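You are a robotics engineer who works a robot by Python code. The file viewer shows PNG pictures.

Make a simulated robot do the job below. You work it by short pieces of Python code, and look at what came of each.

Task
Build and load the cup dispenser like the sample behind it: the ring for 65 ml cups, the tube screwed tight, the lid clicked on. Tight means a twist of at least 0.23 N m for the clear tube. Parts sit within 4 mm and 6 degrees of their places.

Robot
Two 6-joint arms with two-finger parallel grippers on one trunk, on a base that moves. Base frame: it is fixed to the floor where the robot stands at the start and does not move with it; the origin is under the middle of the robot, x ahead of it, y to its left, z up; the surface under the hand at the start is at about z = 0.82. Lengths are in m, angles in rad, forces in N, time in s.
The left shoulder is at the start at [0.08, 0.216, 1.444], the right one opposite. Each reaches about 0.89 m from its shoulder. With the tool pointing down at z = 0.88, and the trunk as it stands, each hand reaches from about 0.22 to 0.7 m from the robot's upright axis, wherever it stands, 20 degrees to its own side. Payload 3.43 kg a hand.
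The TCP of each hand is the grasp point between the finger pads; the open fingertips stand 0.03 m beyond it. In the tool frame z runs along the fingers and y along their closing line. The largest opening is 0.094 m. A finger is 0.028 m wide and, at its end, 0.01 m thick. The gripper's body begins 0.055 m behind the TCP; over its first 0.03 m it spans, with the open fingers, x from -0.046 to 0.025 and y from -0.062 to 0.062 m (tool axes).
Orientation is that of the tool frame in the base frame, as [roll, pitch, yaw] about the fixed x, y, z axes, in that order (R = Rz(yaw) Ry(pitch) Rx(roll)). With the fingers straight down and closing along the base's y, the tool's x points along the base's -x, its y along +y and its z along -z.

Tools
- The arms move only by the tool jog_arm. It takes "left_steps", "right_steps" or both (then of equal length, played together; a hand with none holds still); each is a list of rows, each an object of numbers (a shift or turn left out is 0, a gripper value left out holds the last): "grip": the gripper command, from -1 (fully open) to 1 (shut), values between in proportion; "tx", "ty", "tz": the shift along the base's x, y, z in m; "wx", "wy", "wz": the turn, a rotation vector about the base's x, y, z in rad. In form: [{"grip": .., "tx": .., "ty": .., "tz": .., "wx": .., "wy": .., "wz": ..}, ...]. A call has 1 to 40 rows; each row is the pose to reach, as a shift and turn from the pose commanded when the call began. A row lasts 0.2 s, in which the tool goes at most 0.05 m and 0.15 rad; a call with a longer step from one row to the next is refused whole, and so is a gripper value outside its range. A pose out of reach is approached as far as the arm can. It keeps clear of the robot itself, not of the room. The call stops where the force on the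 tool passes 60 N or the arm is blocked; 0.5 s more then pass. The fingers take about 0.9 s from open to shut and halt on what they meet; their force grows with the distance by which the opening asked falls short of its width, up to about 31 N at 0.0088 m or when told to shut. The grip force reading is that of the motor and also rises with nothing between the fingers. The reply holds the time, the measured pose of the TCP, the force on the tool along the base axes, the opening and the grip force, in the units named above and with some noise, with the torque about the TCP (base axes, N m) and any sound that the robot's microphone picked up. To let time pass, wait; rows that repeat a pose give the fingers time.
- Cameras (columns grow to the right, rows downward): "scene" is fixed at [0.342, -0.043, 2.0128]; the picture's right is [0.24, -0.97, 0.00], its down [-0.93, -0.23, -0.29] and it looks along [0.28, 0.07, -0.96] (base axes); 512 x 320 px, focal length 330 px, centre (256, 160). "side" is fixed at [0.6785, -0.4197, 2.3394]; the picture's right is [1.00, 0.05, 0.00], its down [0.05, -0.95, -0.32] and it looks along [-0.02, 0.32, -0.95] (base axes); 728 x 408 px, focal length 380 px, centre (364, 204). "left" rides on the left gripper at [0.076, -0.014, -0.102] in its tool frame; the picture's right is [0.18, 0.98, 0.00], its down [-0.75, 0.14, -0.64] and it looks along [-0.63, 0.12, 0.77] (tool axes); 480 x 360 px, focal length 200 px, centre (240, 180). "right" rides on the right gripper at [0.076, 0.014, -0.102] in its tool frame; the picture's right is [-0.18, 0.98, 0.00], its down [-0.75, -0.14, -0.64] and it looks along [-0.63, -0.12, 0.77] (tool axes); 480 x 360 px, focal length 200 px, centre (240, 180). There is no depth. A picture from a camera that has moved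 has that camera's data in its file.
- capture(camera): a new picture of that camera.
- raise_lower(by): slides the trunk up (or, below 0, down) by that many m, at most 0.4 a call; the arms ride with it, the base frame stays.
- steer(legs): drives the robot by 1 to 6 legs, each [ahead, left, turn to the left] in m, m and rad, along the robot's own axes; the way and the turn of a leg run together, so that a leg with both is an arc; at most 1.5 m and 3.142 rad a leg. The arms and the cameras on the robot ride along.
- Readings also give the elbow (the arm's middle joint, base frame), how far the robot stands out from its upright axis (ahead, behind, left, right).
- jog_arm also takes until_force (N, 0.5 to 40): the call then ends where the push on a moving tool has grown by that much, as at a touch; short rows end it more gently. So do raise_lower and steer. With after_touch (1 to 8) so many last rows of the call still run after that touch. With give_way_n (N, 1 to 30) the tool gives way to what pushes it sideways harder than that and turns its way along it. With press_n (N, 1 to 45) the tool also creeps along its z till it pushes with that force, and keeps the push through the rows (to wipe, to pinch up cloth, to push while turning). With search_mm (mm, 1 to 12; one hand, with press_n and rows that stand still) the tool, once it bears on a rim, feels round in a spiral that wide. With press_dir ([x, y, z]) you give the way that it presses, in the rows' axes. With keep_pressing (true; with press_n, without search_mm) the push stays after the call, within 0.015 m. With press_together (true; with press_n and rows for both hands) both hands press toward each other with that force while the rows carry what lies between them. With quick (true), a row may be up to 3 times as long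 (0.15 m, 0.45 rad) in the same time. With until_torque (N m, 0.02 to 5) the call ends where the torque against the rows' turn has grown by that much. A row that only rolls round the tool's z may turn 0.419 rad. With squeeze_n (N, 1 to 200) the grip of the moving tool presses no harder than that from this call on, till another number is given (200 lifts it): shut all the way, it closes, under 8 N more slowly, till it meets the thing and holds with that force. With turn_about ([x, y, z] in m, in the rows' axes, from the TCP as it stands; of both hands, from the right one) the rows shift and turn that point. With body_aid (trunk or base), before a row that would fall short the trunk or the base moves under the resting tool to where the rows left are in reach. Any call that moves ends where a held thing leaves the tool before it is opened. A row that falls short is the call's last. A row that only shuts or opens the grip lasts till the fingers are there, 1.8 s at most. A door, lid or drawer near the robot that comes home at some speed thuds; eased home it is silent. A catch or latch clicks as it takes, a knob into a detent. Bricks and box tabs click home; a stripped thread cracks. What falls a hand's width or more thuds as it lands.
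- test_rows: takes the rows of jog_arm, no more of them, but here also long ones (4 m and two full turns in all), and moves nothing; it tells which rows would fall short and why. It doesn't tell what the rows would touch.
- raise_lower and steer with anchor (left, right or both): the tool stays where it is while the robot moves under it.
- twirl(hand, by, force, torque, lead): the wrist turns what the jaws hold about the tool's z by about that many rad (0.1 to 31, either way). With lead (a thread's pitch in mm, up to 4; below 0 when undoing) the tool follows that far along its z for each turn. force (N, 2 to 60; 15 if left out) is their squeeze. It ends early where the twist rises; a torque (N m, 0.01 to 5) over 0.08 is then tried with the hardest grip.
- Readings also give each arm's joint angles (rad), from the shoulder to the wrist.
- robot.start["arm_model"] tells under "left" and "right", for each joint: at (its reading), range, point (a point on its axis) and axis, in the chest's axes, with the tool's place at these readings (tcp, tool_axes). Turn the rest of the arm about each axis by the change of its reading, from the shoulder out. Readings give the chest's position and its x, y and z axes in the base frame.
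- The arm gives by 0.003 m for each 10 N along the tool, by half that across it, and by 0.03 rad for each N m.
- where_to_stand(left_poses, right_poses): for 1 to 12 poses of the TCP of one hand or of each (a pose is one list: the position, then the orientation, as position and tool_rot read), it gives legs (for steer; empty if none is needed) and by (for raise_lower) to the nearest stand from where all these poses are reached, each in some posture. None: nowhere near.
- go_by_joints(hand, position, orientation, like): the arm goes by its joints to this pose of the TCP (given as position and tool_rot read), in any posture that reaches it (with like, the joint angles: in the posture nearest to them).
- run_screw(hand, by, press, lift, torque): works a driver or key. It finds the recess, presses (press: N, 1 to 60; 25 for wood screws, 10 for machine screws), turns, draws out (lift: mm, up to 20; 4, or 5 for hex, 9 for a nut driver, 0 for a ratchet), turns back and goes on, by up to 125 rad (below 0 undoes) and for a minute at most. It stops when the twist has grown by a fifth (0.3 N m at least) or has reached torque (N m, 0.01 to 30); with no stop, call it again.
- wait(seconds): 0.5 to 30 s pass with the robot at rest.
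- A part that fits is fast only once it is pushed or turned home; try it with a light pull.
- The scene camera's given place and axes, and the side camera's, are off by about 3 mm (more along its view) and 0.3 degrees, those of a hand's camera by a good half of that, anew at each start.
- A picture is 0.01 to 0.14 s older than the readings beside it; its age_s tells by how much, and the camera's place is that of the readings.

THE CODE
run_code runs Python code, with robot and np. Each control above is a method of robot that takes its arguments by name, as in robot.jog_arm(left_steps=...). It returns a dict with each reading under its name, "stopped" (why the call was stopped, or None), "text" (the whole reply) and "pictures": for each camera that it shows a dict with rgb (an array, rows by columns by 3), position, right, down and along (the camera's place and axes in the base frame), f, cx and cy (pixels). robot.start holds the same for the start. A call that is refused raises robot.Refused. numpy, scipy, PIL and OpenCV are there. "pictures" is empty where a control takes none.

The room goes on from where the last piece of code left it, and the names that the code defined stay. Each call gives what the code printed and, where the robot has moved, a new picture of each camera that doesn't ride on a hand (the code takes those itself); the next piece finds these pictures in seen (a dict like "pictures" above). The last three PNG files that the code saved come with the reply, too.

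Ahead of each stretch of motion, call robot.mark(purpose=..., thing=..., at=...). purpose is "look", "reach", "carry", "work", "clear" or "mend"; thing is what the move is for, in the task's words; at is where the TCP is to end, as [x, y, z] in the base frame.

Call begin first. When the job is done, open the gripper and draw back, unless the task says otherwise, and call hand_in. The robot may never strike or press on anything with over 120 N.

Request:
begin()

```text
The code runs in /workdir/runs/start0.
clock: 0.0
left_position: [0.5282, 0.3939, 1.0008]
left_tool_rot: [3.141, -0.002, -3.141]
left_contact_force: [-0.3, 0.9, 0.0]
left_torque: [0.02, 0.02, 0.03]
left_opening: 0.0941
left_grasp_force: 0.0
left_joint angles: [0.377, 0.391, 0.0, 1.555, 0.0, -1.948, -0.377]
left_elbow: [0.2405, 0.2772, 1.122]
right_position: [0.4981, -0.065, 0.9992]
right_tool_rot: [3.141, -0.002, -3.14]
right_contact_force: [0.2, 0.9, 0.6]
right_torque: [0.02, 0.0, -0.01]
right_opening: 0.094
right_grasp_force: 0.0
right_joint angles: [-0.347, 0.293, 0.0, 1.705, 0.0, -1.997, 0.347]
right_elbow: [0.2123, -0.1693, 1.1074]
trunk travel left (down, up): [-0.775, 0.065]
robot x, y, heading: [0.0006, -0.0009, -0.0]
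stands out: [0.578, 0.332, 0.455, 0.307]
chest position: [-0.0005, -0.0, 1.443]
chest axes: [[1.0, 0.0, -0.0002], [0.0, 1.0, -0.0001], [0.0002, 0.0001, 1.0]]
at 0 s; pictures: scene, side
```

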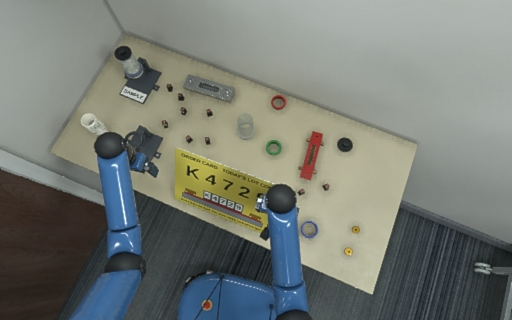

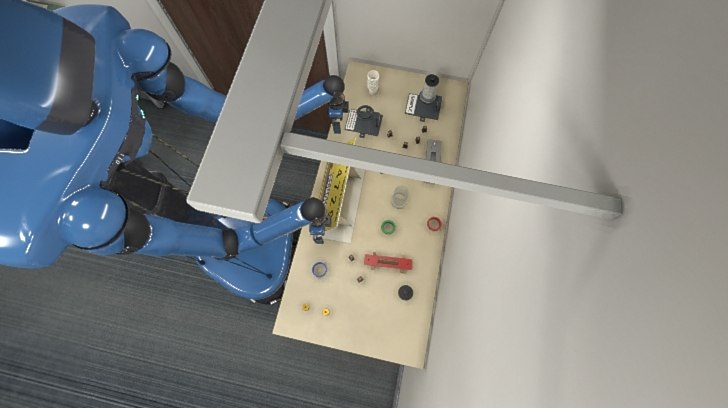

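```python
from PIL import Image
import numpy as np, json
print(robot.start.keys())
print(robot.start['arm_model'])
P={}
for c in ['scene','side','left','right']:
    r=robot.capture(camera=c)
    p=r['pictures'][c]; P[c]=p
    print(c,{k:v for k,v in p.items() if k!='rgb'})
def save(p,name,s=3,box=None):
    im=Image.fromarray(p['rgb'] if isinstance(p,dict) else p)
    if box: im=im.crop(box)
    im=im.resize((int(im.width*s),int(im.height*s)),Image.BICUBIC); im.save(name)
save(P['scene'],'scene.png',4,(40,20,430,300))
save(P['left'],'left.png',2.5)
save(P['right'],'right.png',2.5)
```

```text
dict_keys(['stopped', 'text', 'clock', 'left_position', 'left_tool_rot', 'left_contact_force', 'left_torque', 'left_opening', 'left_grasp_force', 'left_joint angles', 'left_elbow', 'right_position', 'right_tool_rot', 'right_contact_force', 'right_torque', 'right_opening', 'right_grasp_force', 'right_joint angles', 'right_elbow', 'trunk travel left (down, up)', 'robot x, y, heading', 'stands out', 'chest position', 'chest axes', 'pictures', 'arm_model'])
{'left': {'at': [0.37664, 0.39165, 0.0, 1.55526, 0.0, -1.94691, -0.37664], 'range': [[-1.8675, 1.8675], [-1.15192, 2.16421], [0.0, 0.0], [0.03491, 2.56563], [-2.86234, 2.86234], [-2.00713, 2.00713], [-3.00197, 3.00197]], 'point': [[0.0796, 0.2155, 0.1021], [0.0797, 0.2155, 0.0002], [0.1183, 0.2308, -0.1002], [0.2402, 0.279, -0.3206], [0.3407, 0.3188, -0.3176], [0.5275, 0.3926, -0.2383], [0.5275, 0.3926, -0.3083]], 'axis': [[-0.0002, -0.0001, 1.0], [0.3678, -0.9299, 0.0], [0.0, 0.0, 0.0], [0.3678, -0.9299, 0.0], [-0.8648, -0.342, -0.3676], [0.3678, -0.9299, 0.0], [-0.0002, -0.0001, 1.0]], 'slides': [False, False, False, False, False, False, False], 'tcp': [0.5275, 0.3926, -0.4433], 'tool_axes': [[-1.0, 0.0, -0.0002], [0.0, 1.0, 0.0001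], [0.0002, 0.0001, -1.0]]}, 'right': {'at': [-0.34732, 0.29252, 0.0, 1.70501, 0.0, -1.99753, 0.34732], 'range': [[-1.8675, 1.8675], [-1.15192, 2.16421], [0.0, 0.0], [0.03491, 2.56563], [-2.86234, 2.86234], [-2.00713, 2.00713], [-3.00197, 3.00197]], 'point': [[0.0796, -0.2157, 0.1021], [0.0797, -0.2157, 0.0002], [0.1092, -0.2051, -0.1039], [0.2113, -0.1681, -0.3361], [0.3127, -0.1314, -0.3277], [0.4975, -0.0645, -0.2383], [0.4975, -0.0645, -0.3083]], 'axis': [[0.0002, 0.0001, -1.0], [0.3404, -0.9403, 0.0], [0.0, 0.0, 0.0], [0.3404, -0.9403, 0.0], [0.8559, 0.3098, 0.4141], [0.3403, -0.9403, 0.0001], [0.0003, 0.0, -1.0]], 'slides': [False, False, False, False, False, False, False], 'tcp': [0.4976, -0.0645, -0.4433], 'tool_axes': [[-1.0, 0.0, -0.0003], [0.0, 1.0, 0.0], [0.0003, 0.0, -1.0]]}}
scene {'position': array([ 0.342 , -0.043 ,  2.0128]), 'right': array([ 0.2355, -0.9719,  0.    ]), 'down': array([-0.9293, -0.2252, -0.2929]), 'along': array([ 0.2847,  0.069 , -0.9561]), 'f': 330.5, 'cx': 256.0, 'cy': 160.0, 'age_s': 0.089}
side {'position': array([ 0.6785, -0.4197,  2.3394]), 'right': array([0.9987, 0.0515, 0.    ]), 'down': array([ 0.0488, -0.9459, -0.3207]), 'along': array([-0.0165,  0.3202, -0.9472]), 'f': 380.2, 'cx': 364.0, 'cy': 204.0, 'age_s': 0.09}
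left {'position': array([0.4527, 0.3792, 1.1019]), 'right': array([-0.1844,  0.9828, -0.0013]), 'down': array([0.7536, 0.1422, 0.6418]), 'along': array([ 0.6309,  0.1174, -0.7669]), 'f': 200.0, 'cx': 240.0, 'cy': 180.0, 'age_s': 0.032}
right {'position': array([ 0.4206, -0.05  ,  1.1032]), 'right': array([1.857e-01, 9.826e-01, 2.000e-04]), 'down': array([ 0.753 , -0.1424,  0.6425]), 'along': array([ 0.6313, -0.1192, -0.7663]), 'f': 200.0, 'cx': 240.0, 'cy': 180.0, 'age_s': 0.045}
at 0 s; pictures: scene.png, left.png, right.png
```

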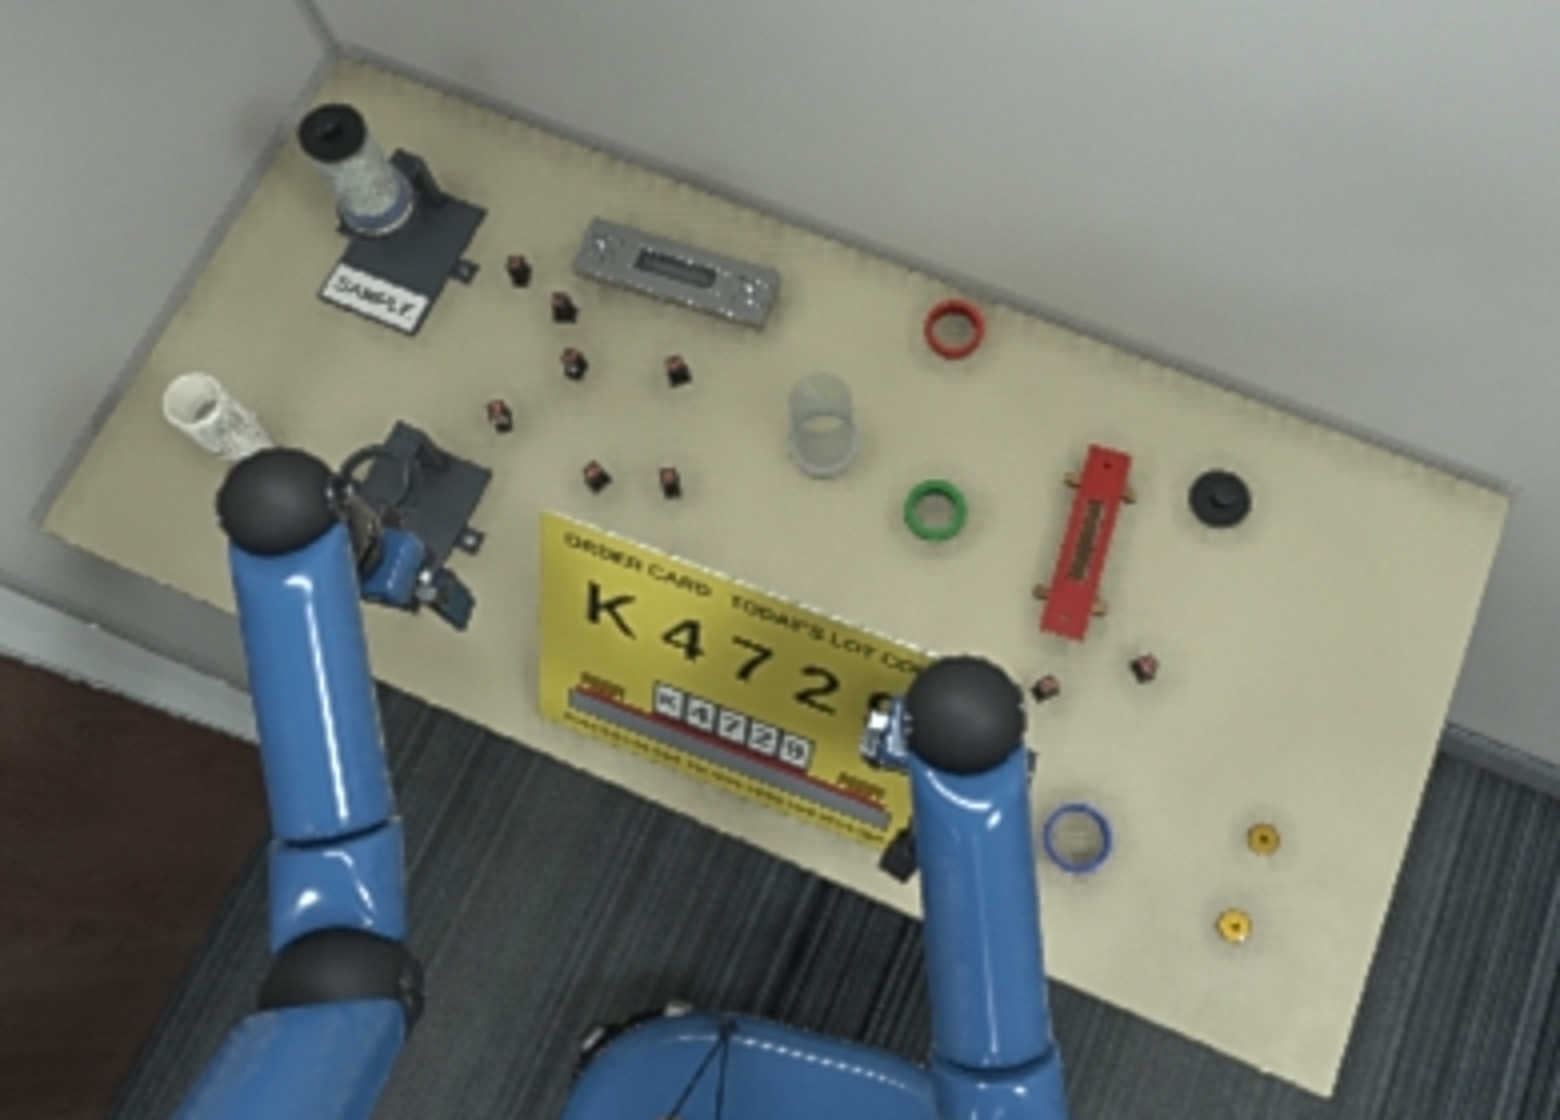

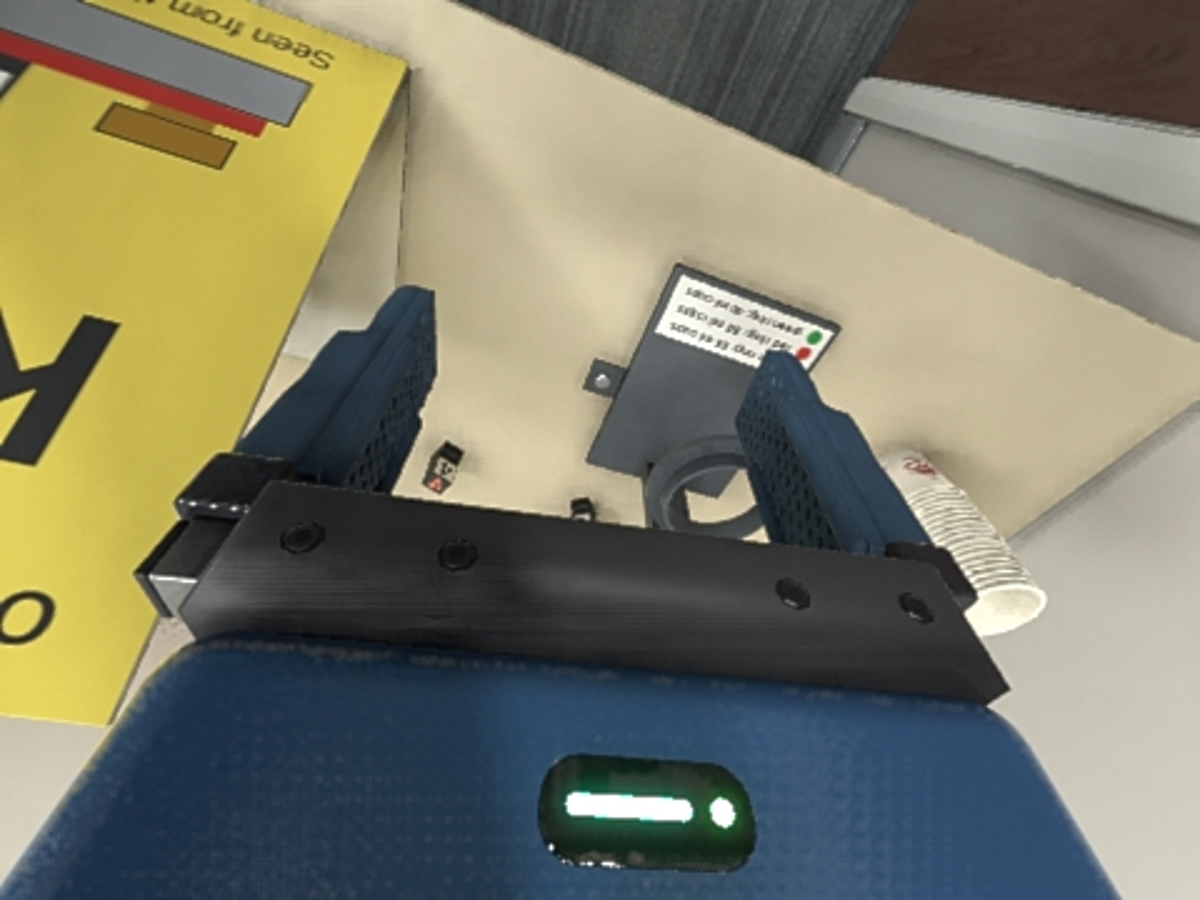

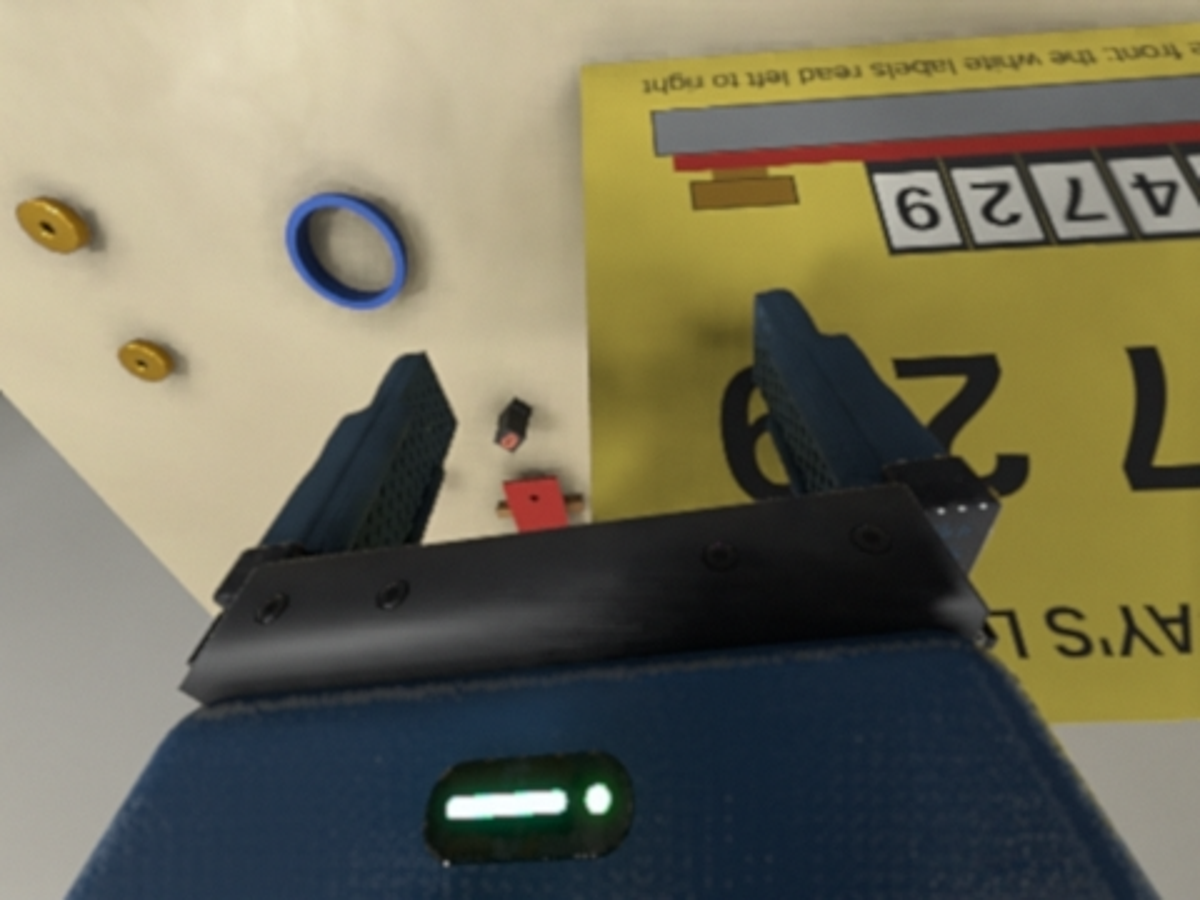

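```python
def avg(c,n=8):
    ps=[robot.capture(camera=c)['pictures'][c] for i in range(n)]
    p=dict(ps[-1]); p['rgb']=np.clip(np.mean([q['rgb'].astype(float) for q in ps],0)+.5,0,255).astype(np.uint8)
    return p
A={c:avg(c) for c in ['scene','side','left','right']}
A0=dict(A)
im=Image.fromarray(A['left']['rgb']).crop((220,90,430,270)).rotate(180)
im=im.resize((im.width*7,im.height*7),Image.LANCZOS); im.save('l.png')
save(A['side'],'side.png',7,(320,55,480,240))
save(A['scene'],'scene.png',8,(60,35,230,185))
```

```text
at 0 s; pictures: l.png, side.png, scene.png
```

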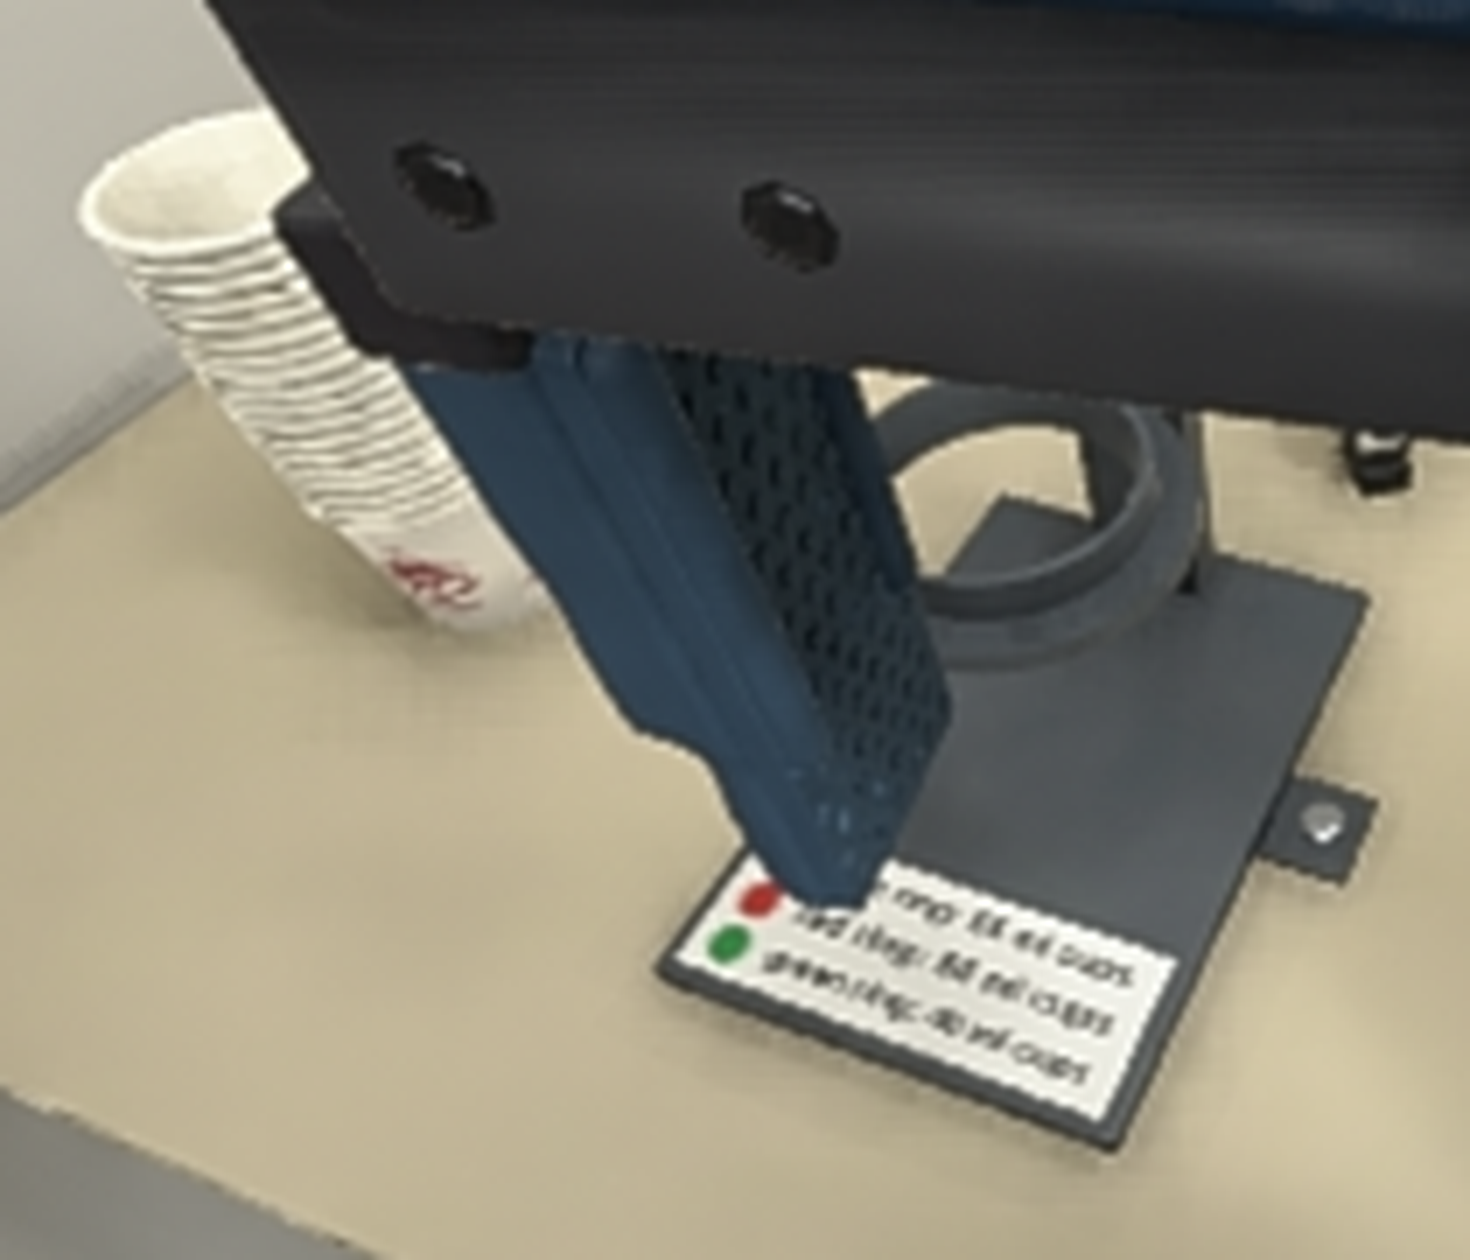

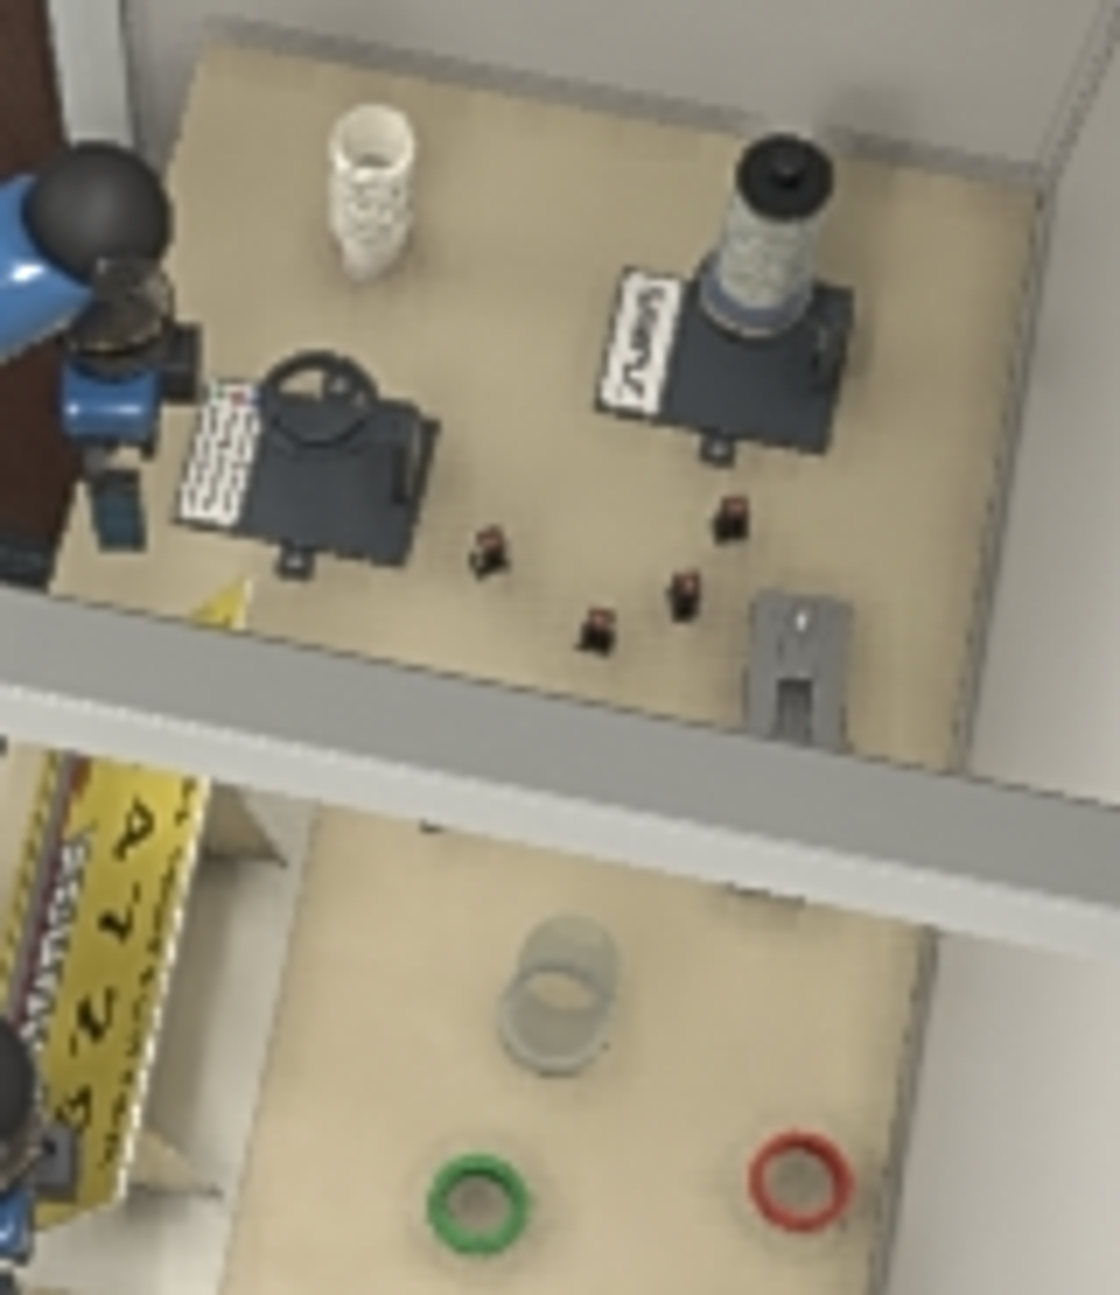

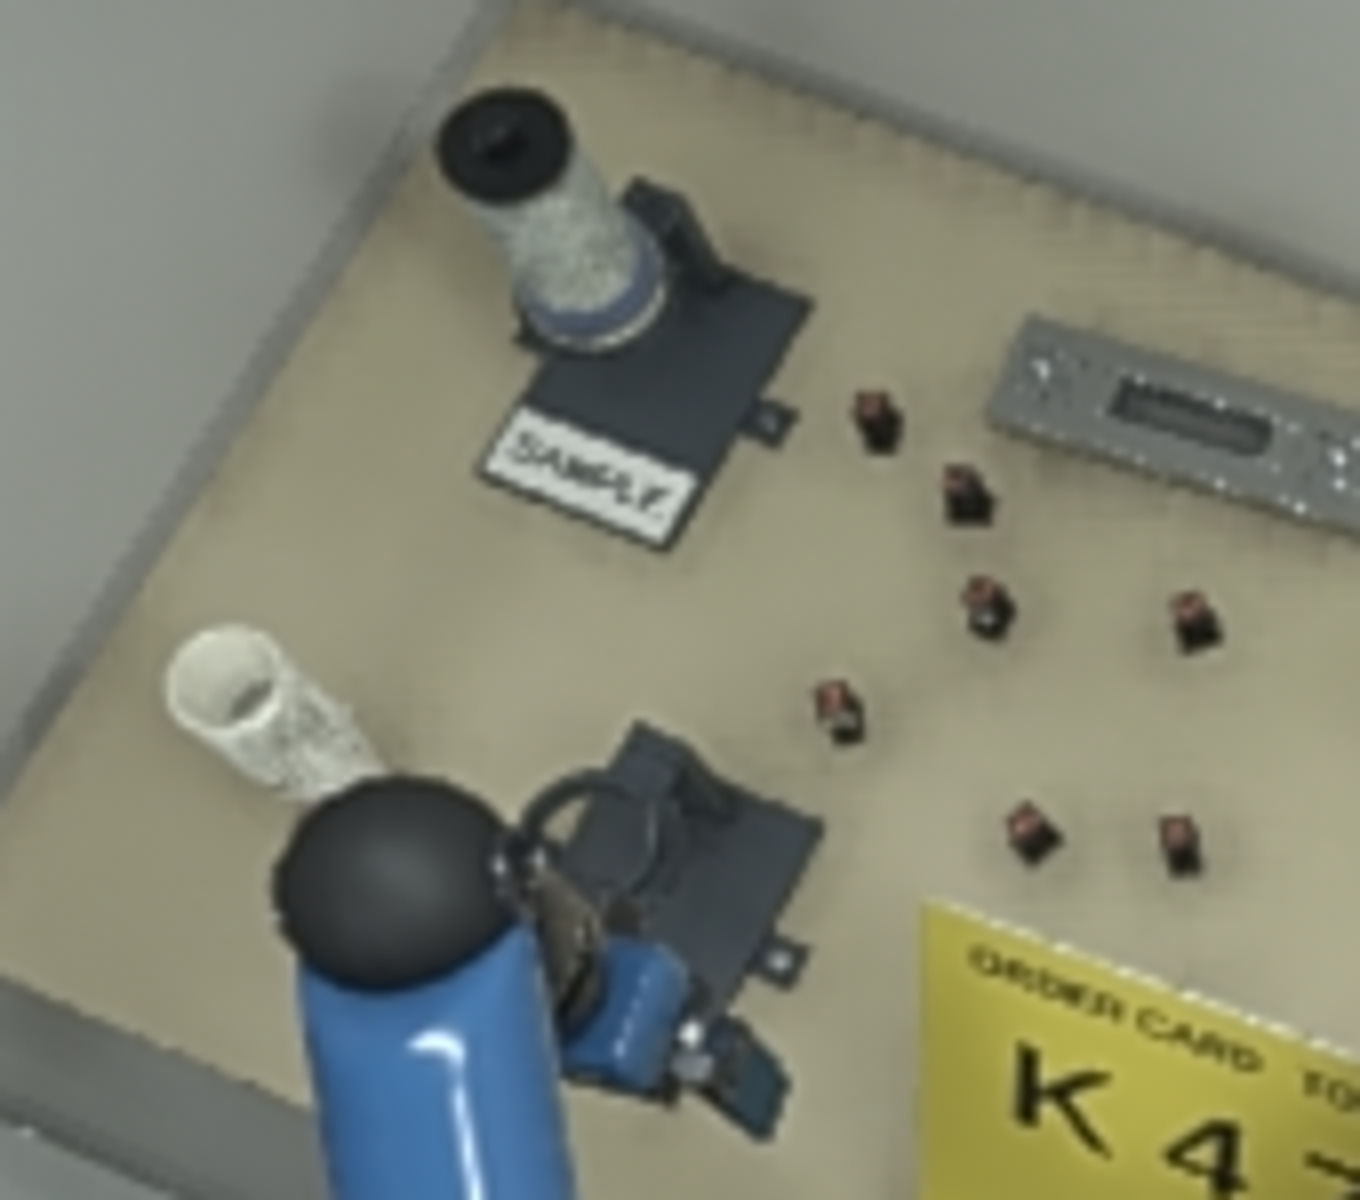

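```python
from scipy.spatial.transform import Rotation as Rot
from scipy.optimize import least_squares
import cv2
def ray(p,u,v):
    d=np.array(p['along'])+np.array(p['right'])*(u-p['cx'])/p['f']+np.array(p['down'])*(v-p['cy'])/p['f']
    return np.array(p['position']),d/np.linalg.norm(d)
def onz(p,u,v,z):
    o,d=ray(p,u,v); return o+d*(z-o[2])/d[2]
def proj(p,X):
    X=np.asarray(X,float)-np.array(p['position'])
    z=X@np.array(p['along'])
    return np.stack([p['cx']+p['f']*(X@np.array(p['right']))/z,p['cy']+p['f']*(X@np.array(p['down']))/z],-1)
def tri(*obs):
    M=np.zeros((3,3));b=np.zeros(3)
    for p,u,v in obs:
        o,d=ray(p,u,v); Q=np.eye(3)-np.outer(d,d); M+=Q;b+=Q@o
    X=np.linalg.solve(M,b)
    return X,[np.round(proj(p,X)-[u,v],2) for p,u,v in obs]
np.set_printoptions(precision=4,suppress=True)
S=A['scene'];D=A['side'];L=A['left'];R_=A['right']
sc=lambda x,y:(S,60+x/8,35+y/8)
sd=lambda x,y:(D,320+x/7,55+y/7)
lf=lambda x,y:(L,430-x/7,270-y/7)
print('sample lid',tri(sc(505,146),sd(785,178)))
print('sample ring',tri(sc(592,282),sd(757,288)))
print('sample plate corners',tri(sc(476,470),sd(625,268)),tri(sc(668,550),sd(596,410)),tri(sc(815,302),sd(828,452)))
print('sample screw',tri(sc(770,422),sd(717,449)))
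print('cups top',tri(sc(226,680),sd(373,141)))
print('stand screw',tri(sc(780,960),sd(294,561),lf(1322,822)))
print('stand corner',tri(sc(824,823),sd(410,565),lf(1368,597)))
print('stand corners',tri(sd(174,521),lf(1115,1150)))
print('collar',tri(sc(598,838),sd(319,396)))
s4=lambda x,y:(S,40+x/4,20+y/4)
print('green',tri(s4(935,510),sd(478,1204)))
print('red',tri(s4(954,329),sd(801,1181)))
print('tube top',tri(s4(821,402),sd(570,962)))
print('tube bot',tri(s4(823,445),sd(556,1020)))
print('blue',tri(s4(1077,838),(D,320,269.5),(R_,347/2.5,250/2.5)))
print('lid',tri(s4(1220,498),(D,405.5,292.5)))
print('card',onz(*s4(541,715),.82),tri(s4(541,511),sd(248,577)))
for q in [(42,525),(340,52),(1510,495),(1332,1098)]: print(onz(*s4(*q),.82))
save(A['side'],'side.png',8,(290,175,450,325))
save(A['scene'],'scene.png',8,(220,85,380,255))
save(A['right'],'r.png',10,(100,65,180,135))
```

```text
sample lid (array([0.9065, 0.5714, 1.0235]), [array([-0.64, -0.58]), array([-0.22,  0.66])])
sample ring (array([0.9077, 0.5724, 0.9136]), [array([-0.47, -0.44]), array([-0.18,  0.5 ])])
sample plate corners (array([0.8325, 0.6346, 0.8388]), [array([-0.62, -0.55]), array([-0.24,  0.64])]) (array([0.8157, 0.5301, 0.8329]), [array([-0.53, -0.51]), array([-0.24,  0.57])]) (array([0.9649, 0.504 , 0.8351]), [array([-0.73, -0.75]), array([-0.37,  0.83])])
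sample screw (array([0.8937, 0.503 , 0.8358]), [array([-0.58, -0.59]), array([-0.29,  0.65])])
cups top (array([0.6634, 0.6397, 0.9515]), [array([-0.71, -0.56]), array([-0.22,  0.66])])
stand screw (array([0.6263, 0.4131, 0.8237]), [array([-1.07,  0.07]), array([-0.06,  0.94]), array([-0.09,  1.17])])
stand corner (array([0.6997, 0.4156, 0.8202]), [array([-0.79, -0.28]), array([-0.28,  1.02]), array([0.42, 0.87])])
stand corners (array([0.5455, 0.4421, 0.8198]), [array([-0.44,  0.56]), array([1.21, 1.88])])
collar (array([0.6377, 0.4662, 0.9337]), [array([-0.85, -0.83]), array([-0.42,  0.86])])
green (array([ 0.7547, -0.0099,  0.8447]), [array([-0.37, -0.55]), array([-0.38,  0.48])])
red (array([0.9423, 0.0136, 0.8437]), [array([-0.42, -0.58]), array([-0.39,  0.56])])
tube top (array([0.7973, 0.1081, 0.9362]), [array([-0.44, -0.58]), array([-0.37,  0.54])])
tube bot (array([0.7985, 0.1098, 0.8317]), [array([-0.43, -0.58]), array([-0.38,  0.54])])
blue (array([ 0.4883, -0.1965,  0.8335]), [array([-0.86,  0.1 ]), array([-1.19,  1.  ]), array([2.72, 4.02])])
lid (array([ 0.8287, -0.267 ,  0.8459]), [array([-0.34, -0.53]), array([-0.41,  0.45])])
card [0.4844 0.2943 0.82  ] (array([0.6089, 0.2785, 1.0523]), [array([-0.42, -0.48]), array([-0.26,  0.45])])
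[0.5469 0.8114 0.82  ]
[1.1175 0.7217 0.82  ]
[ 0.9063 -0.5431  0.82  ]
[ 0.3308 -0.4498  0.82  ]
at 0 s; pictures: side.png, scene.png, r.png
```

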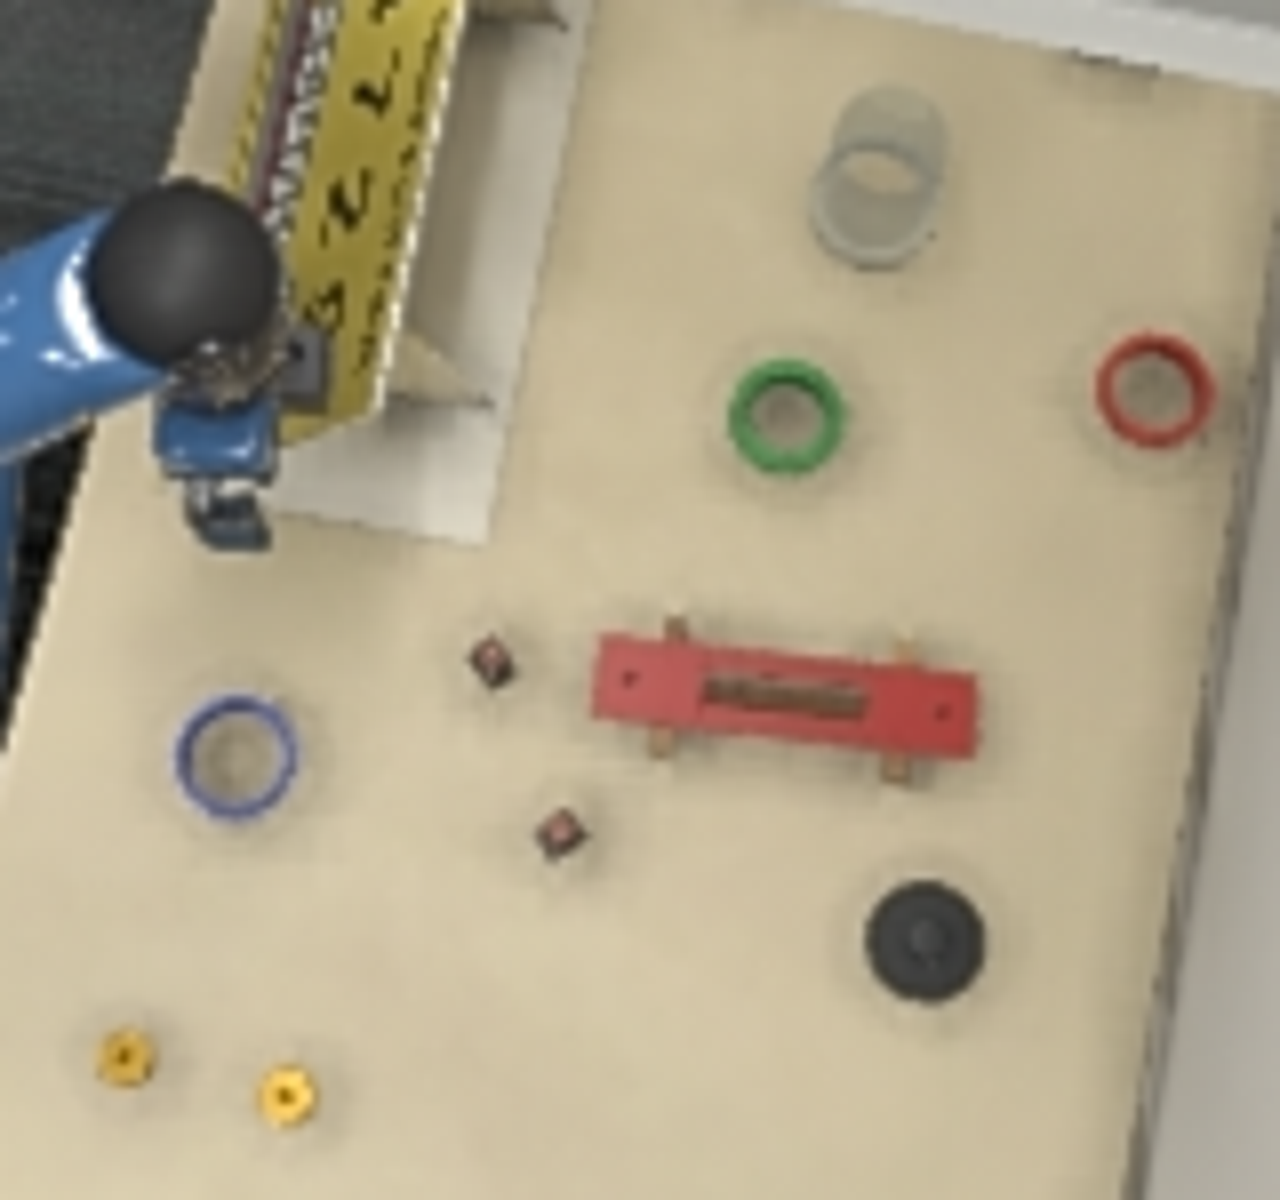

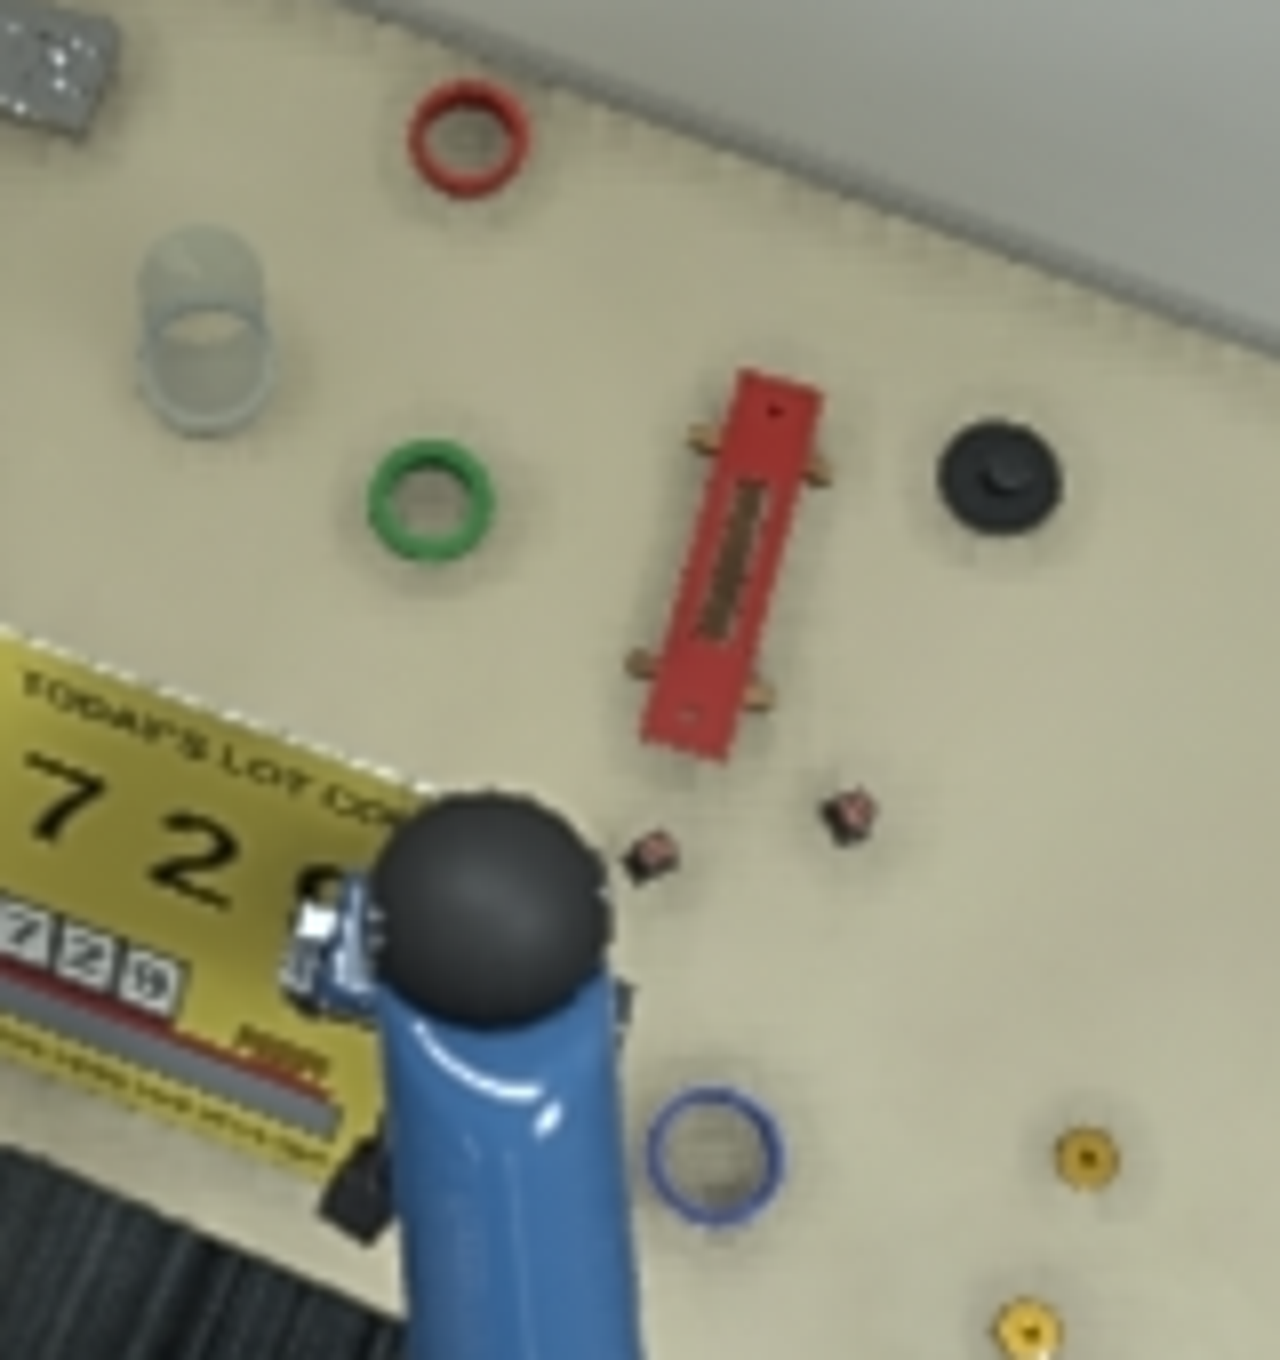

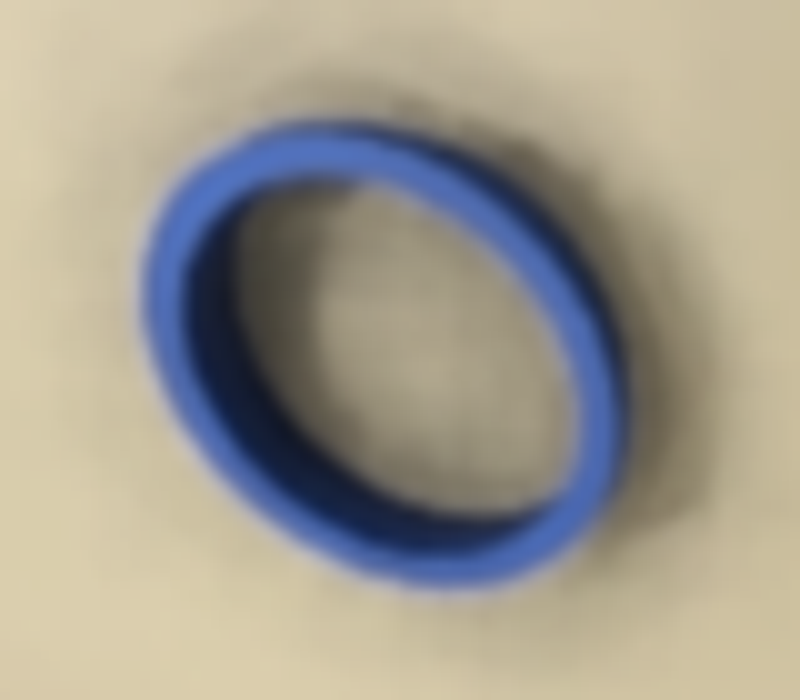

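```python
save(A['side'],'side.png',4,(0,0,380,350))
save(A['scene'],'scene.png',4,(0,120,400,320))
for q in [(180,312),(185,285),(195,276),(215,272),(240,277),(265,283),(275,288)]:
    print(q,onz(S,*q,0.15),onz(S,*q,0.3))
for q in [(292,235),(290,265),(283,290),(268,303),(245,298),(220,285),(200,265)]:
    print(q,onz(D,*q,0.15),onz(D,*q,0.3))
```

```text
(180, 312) [0.0058 0.2796 0.15  ] [0.0329 0.2536 0.3   ]
(185, 285) [0.1371 0.2933 0.15  ] [0.1536 0.2662 0.3   ]
(195, 276) [0.1926 0.2549 0.15  ] [0.2046 0.2309 0.3   ]
(215, 272) [0.2371 0.1569 0.15  ] [0.2455 0.1408 0.3   ]
(240, 277) [0.2441 0.0209 0.15  ] [0.252  0.0157 0.3   ]
(265, 283) [ 0.2463 -0.1152  0.15  ] [ 0.254  -0.1094  0.3   ]
(275, 288) [ 0.2346 -0.172   0.15  ] [ 0.2432 -0.1617  0.3   ]
(292, 235) [0.2249 0.1051 0.15  ] [0.256  0.0692 0.3   ]
(290, 265) [ 0.2333 -0.0724  0.15  ] [ 0.2638 -0.0962  0.3   ]
(283, 290) [ 0.21   -0.2152  0.15  ] [ 0.2421 -0.2292  0.3   ]
(268, 303) [ 0.1348 -0.2904  0.15  ] [ 0.172  -0.2992  0.3   ]
(245, 298) [ 0.0023 -0.2699  0.15  ] [ 0.0487 -0.2802  0.3   ]
(220, 285) [-0.1502 -0.2059  0.15  ] [-0.0934 -0.2205  0.3   ]
(200, 265) [-0.285  -0.0991  0.15  ] [-0.2189 -0.1211  0.3   ]
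at 0 s; pictures: side.png, scene.png
```

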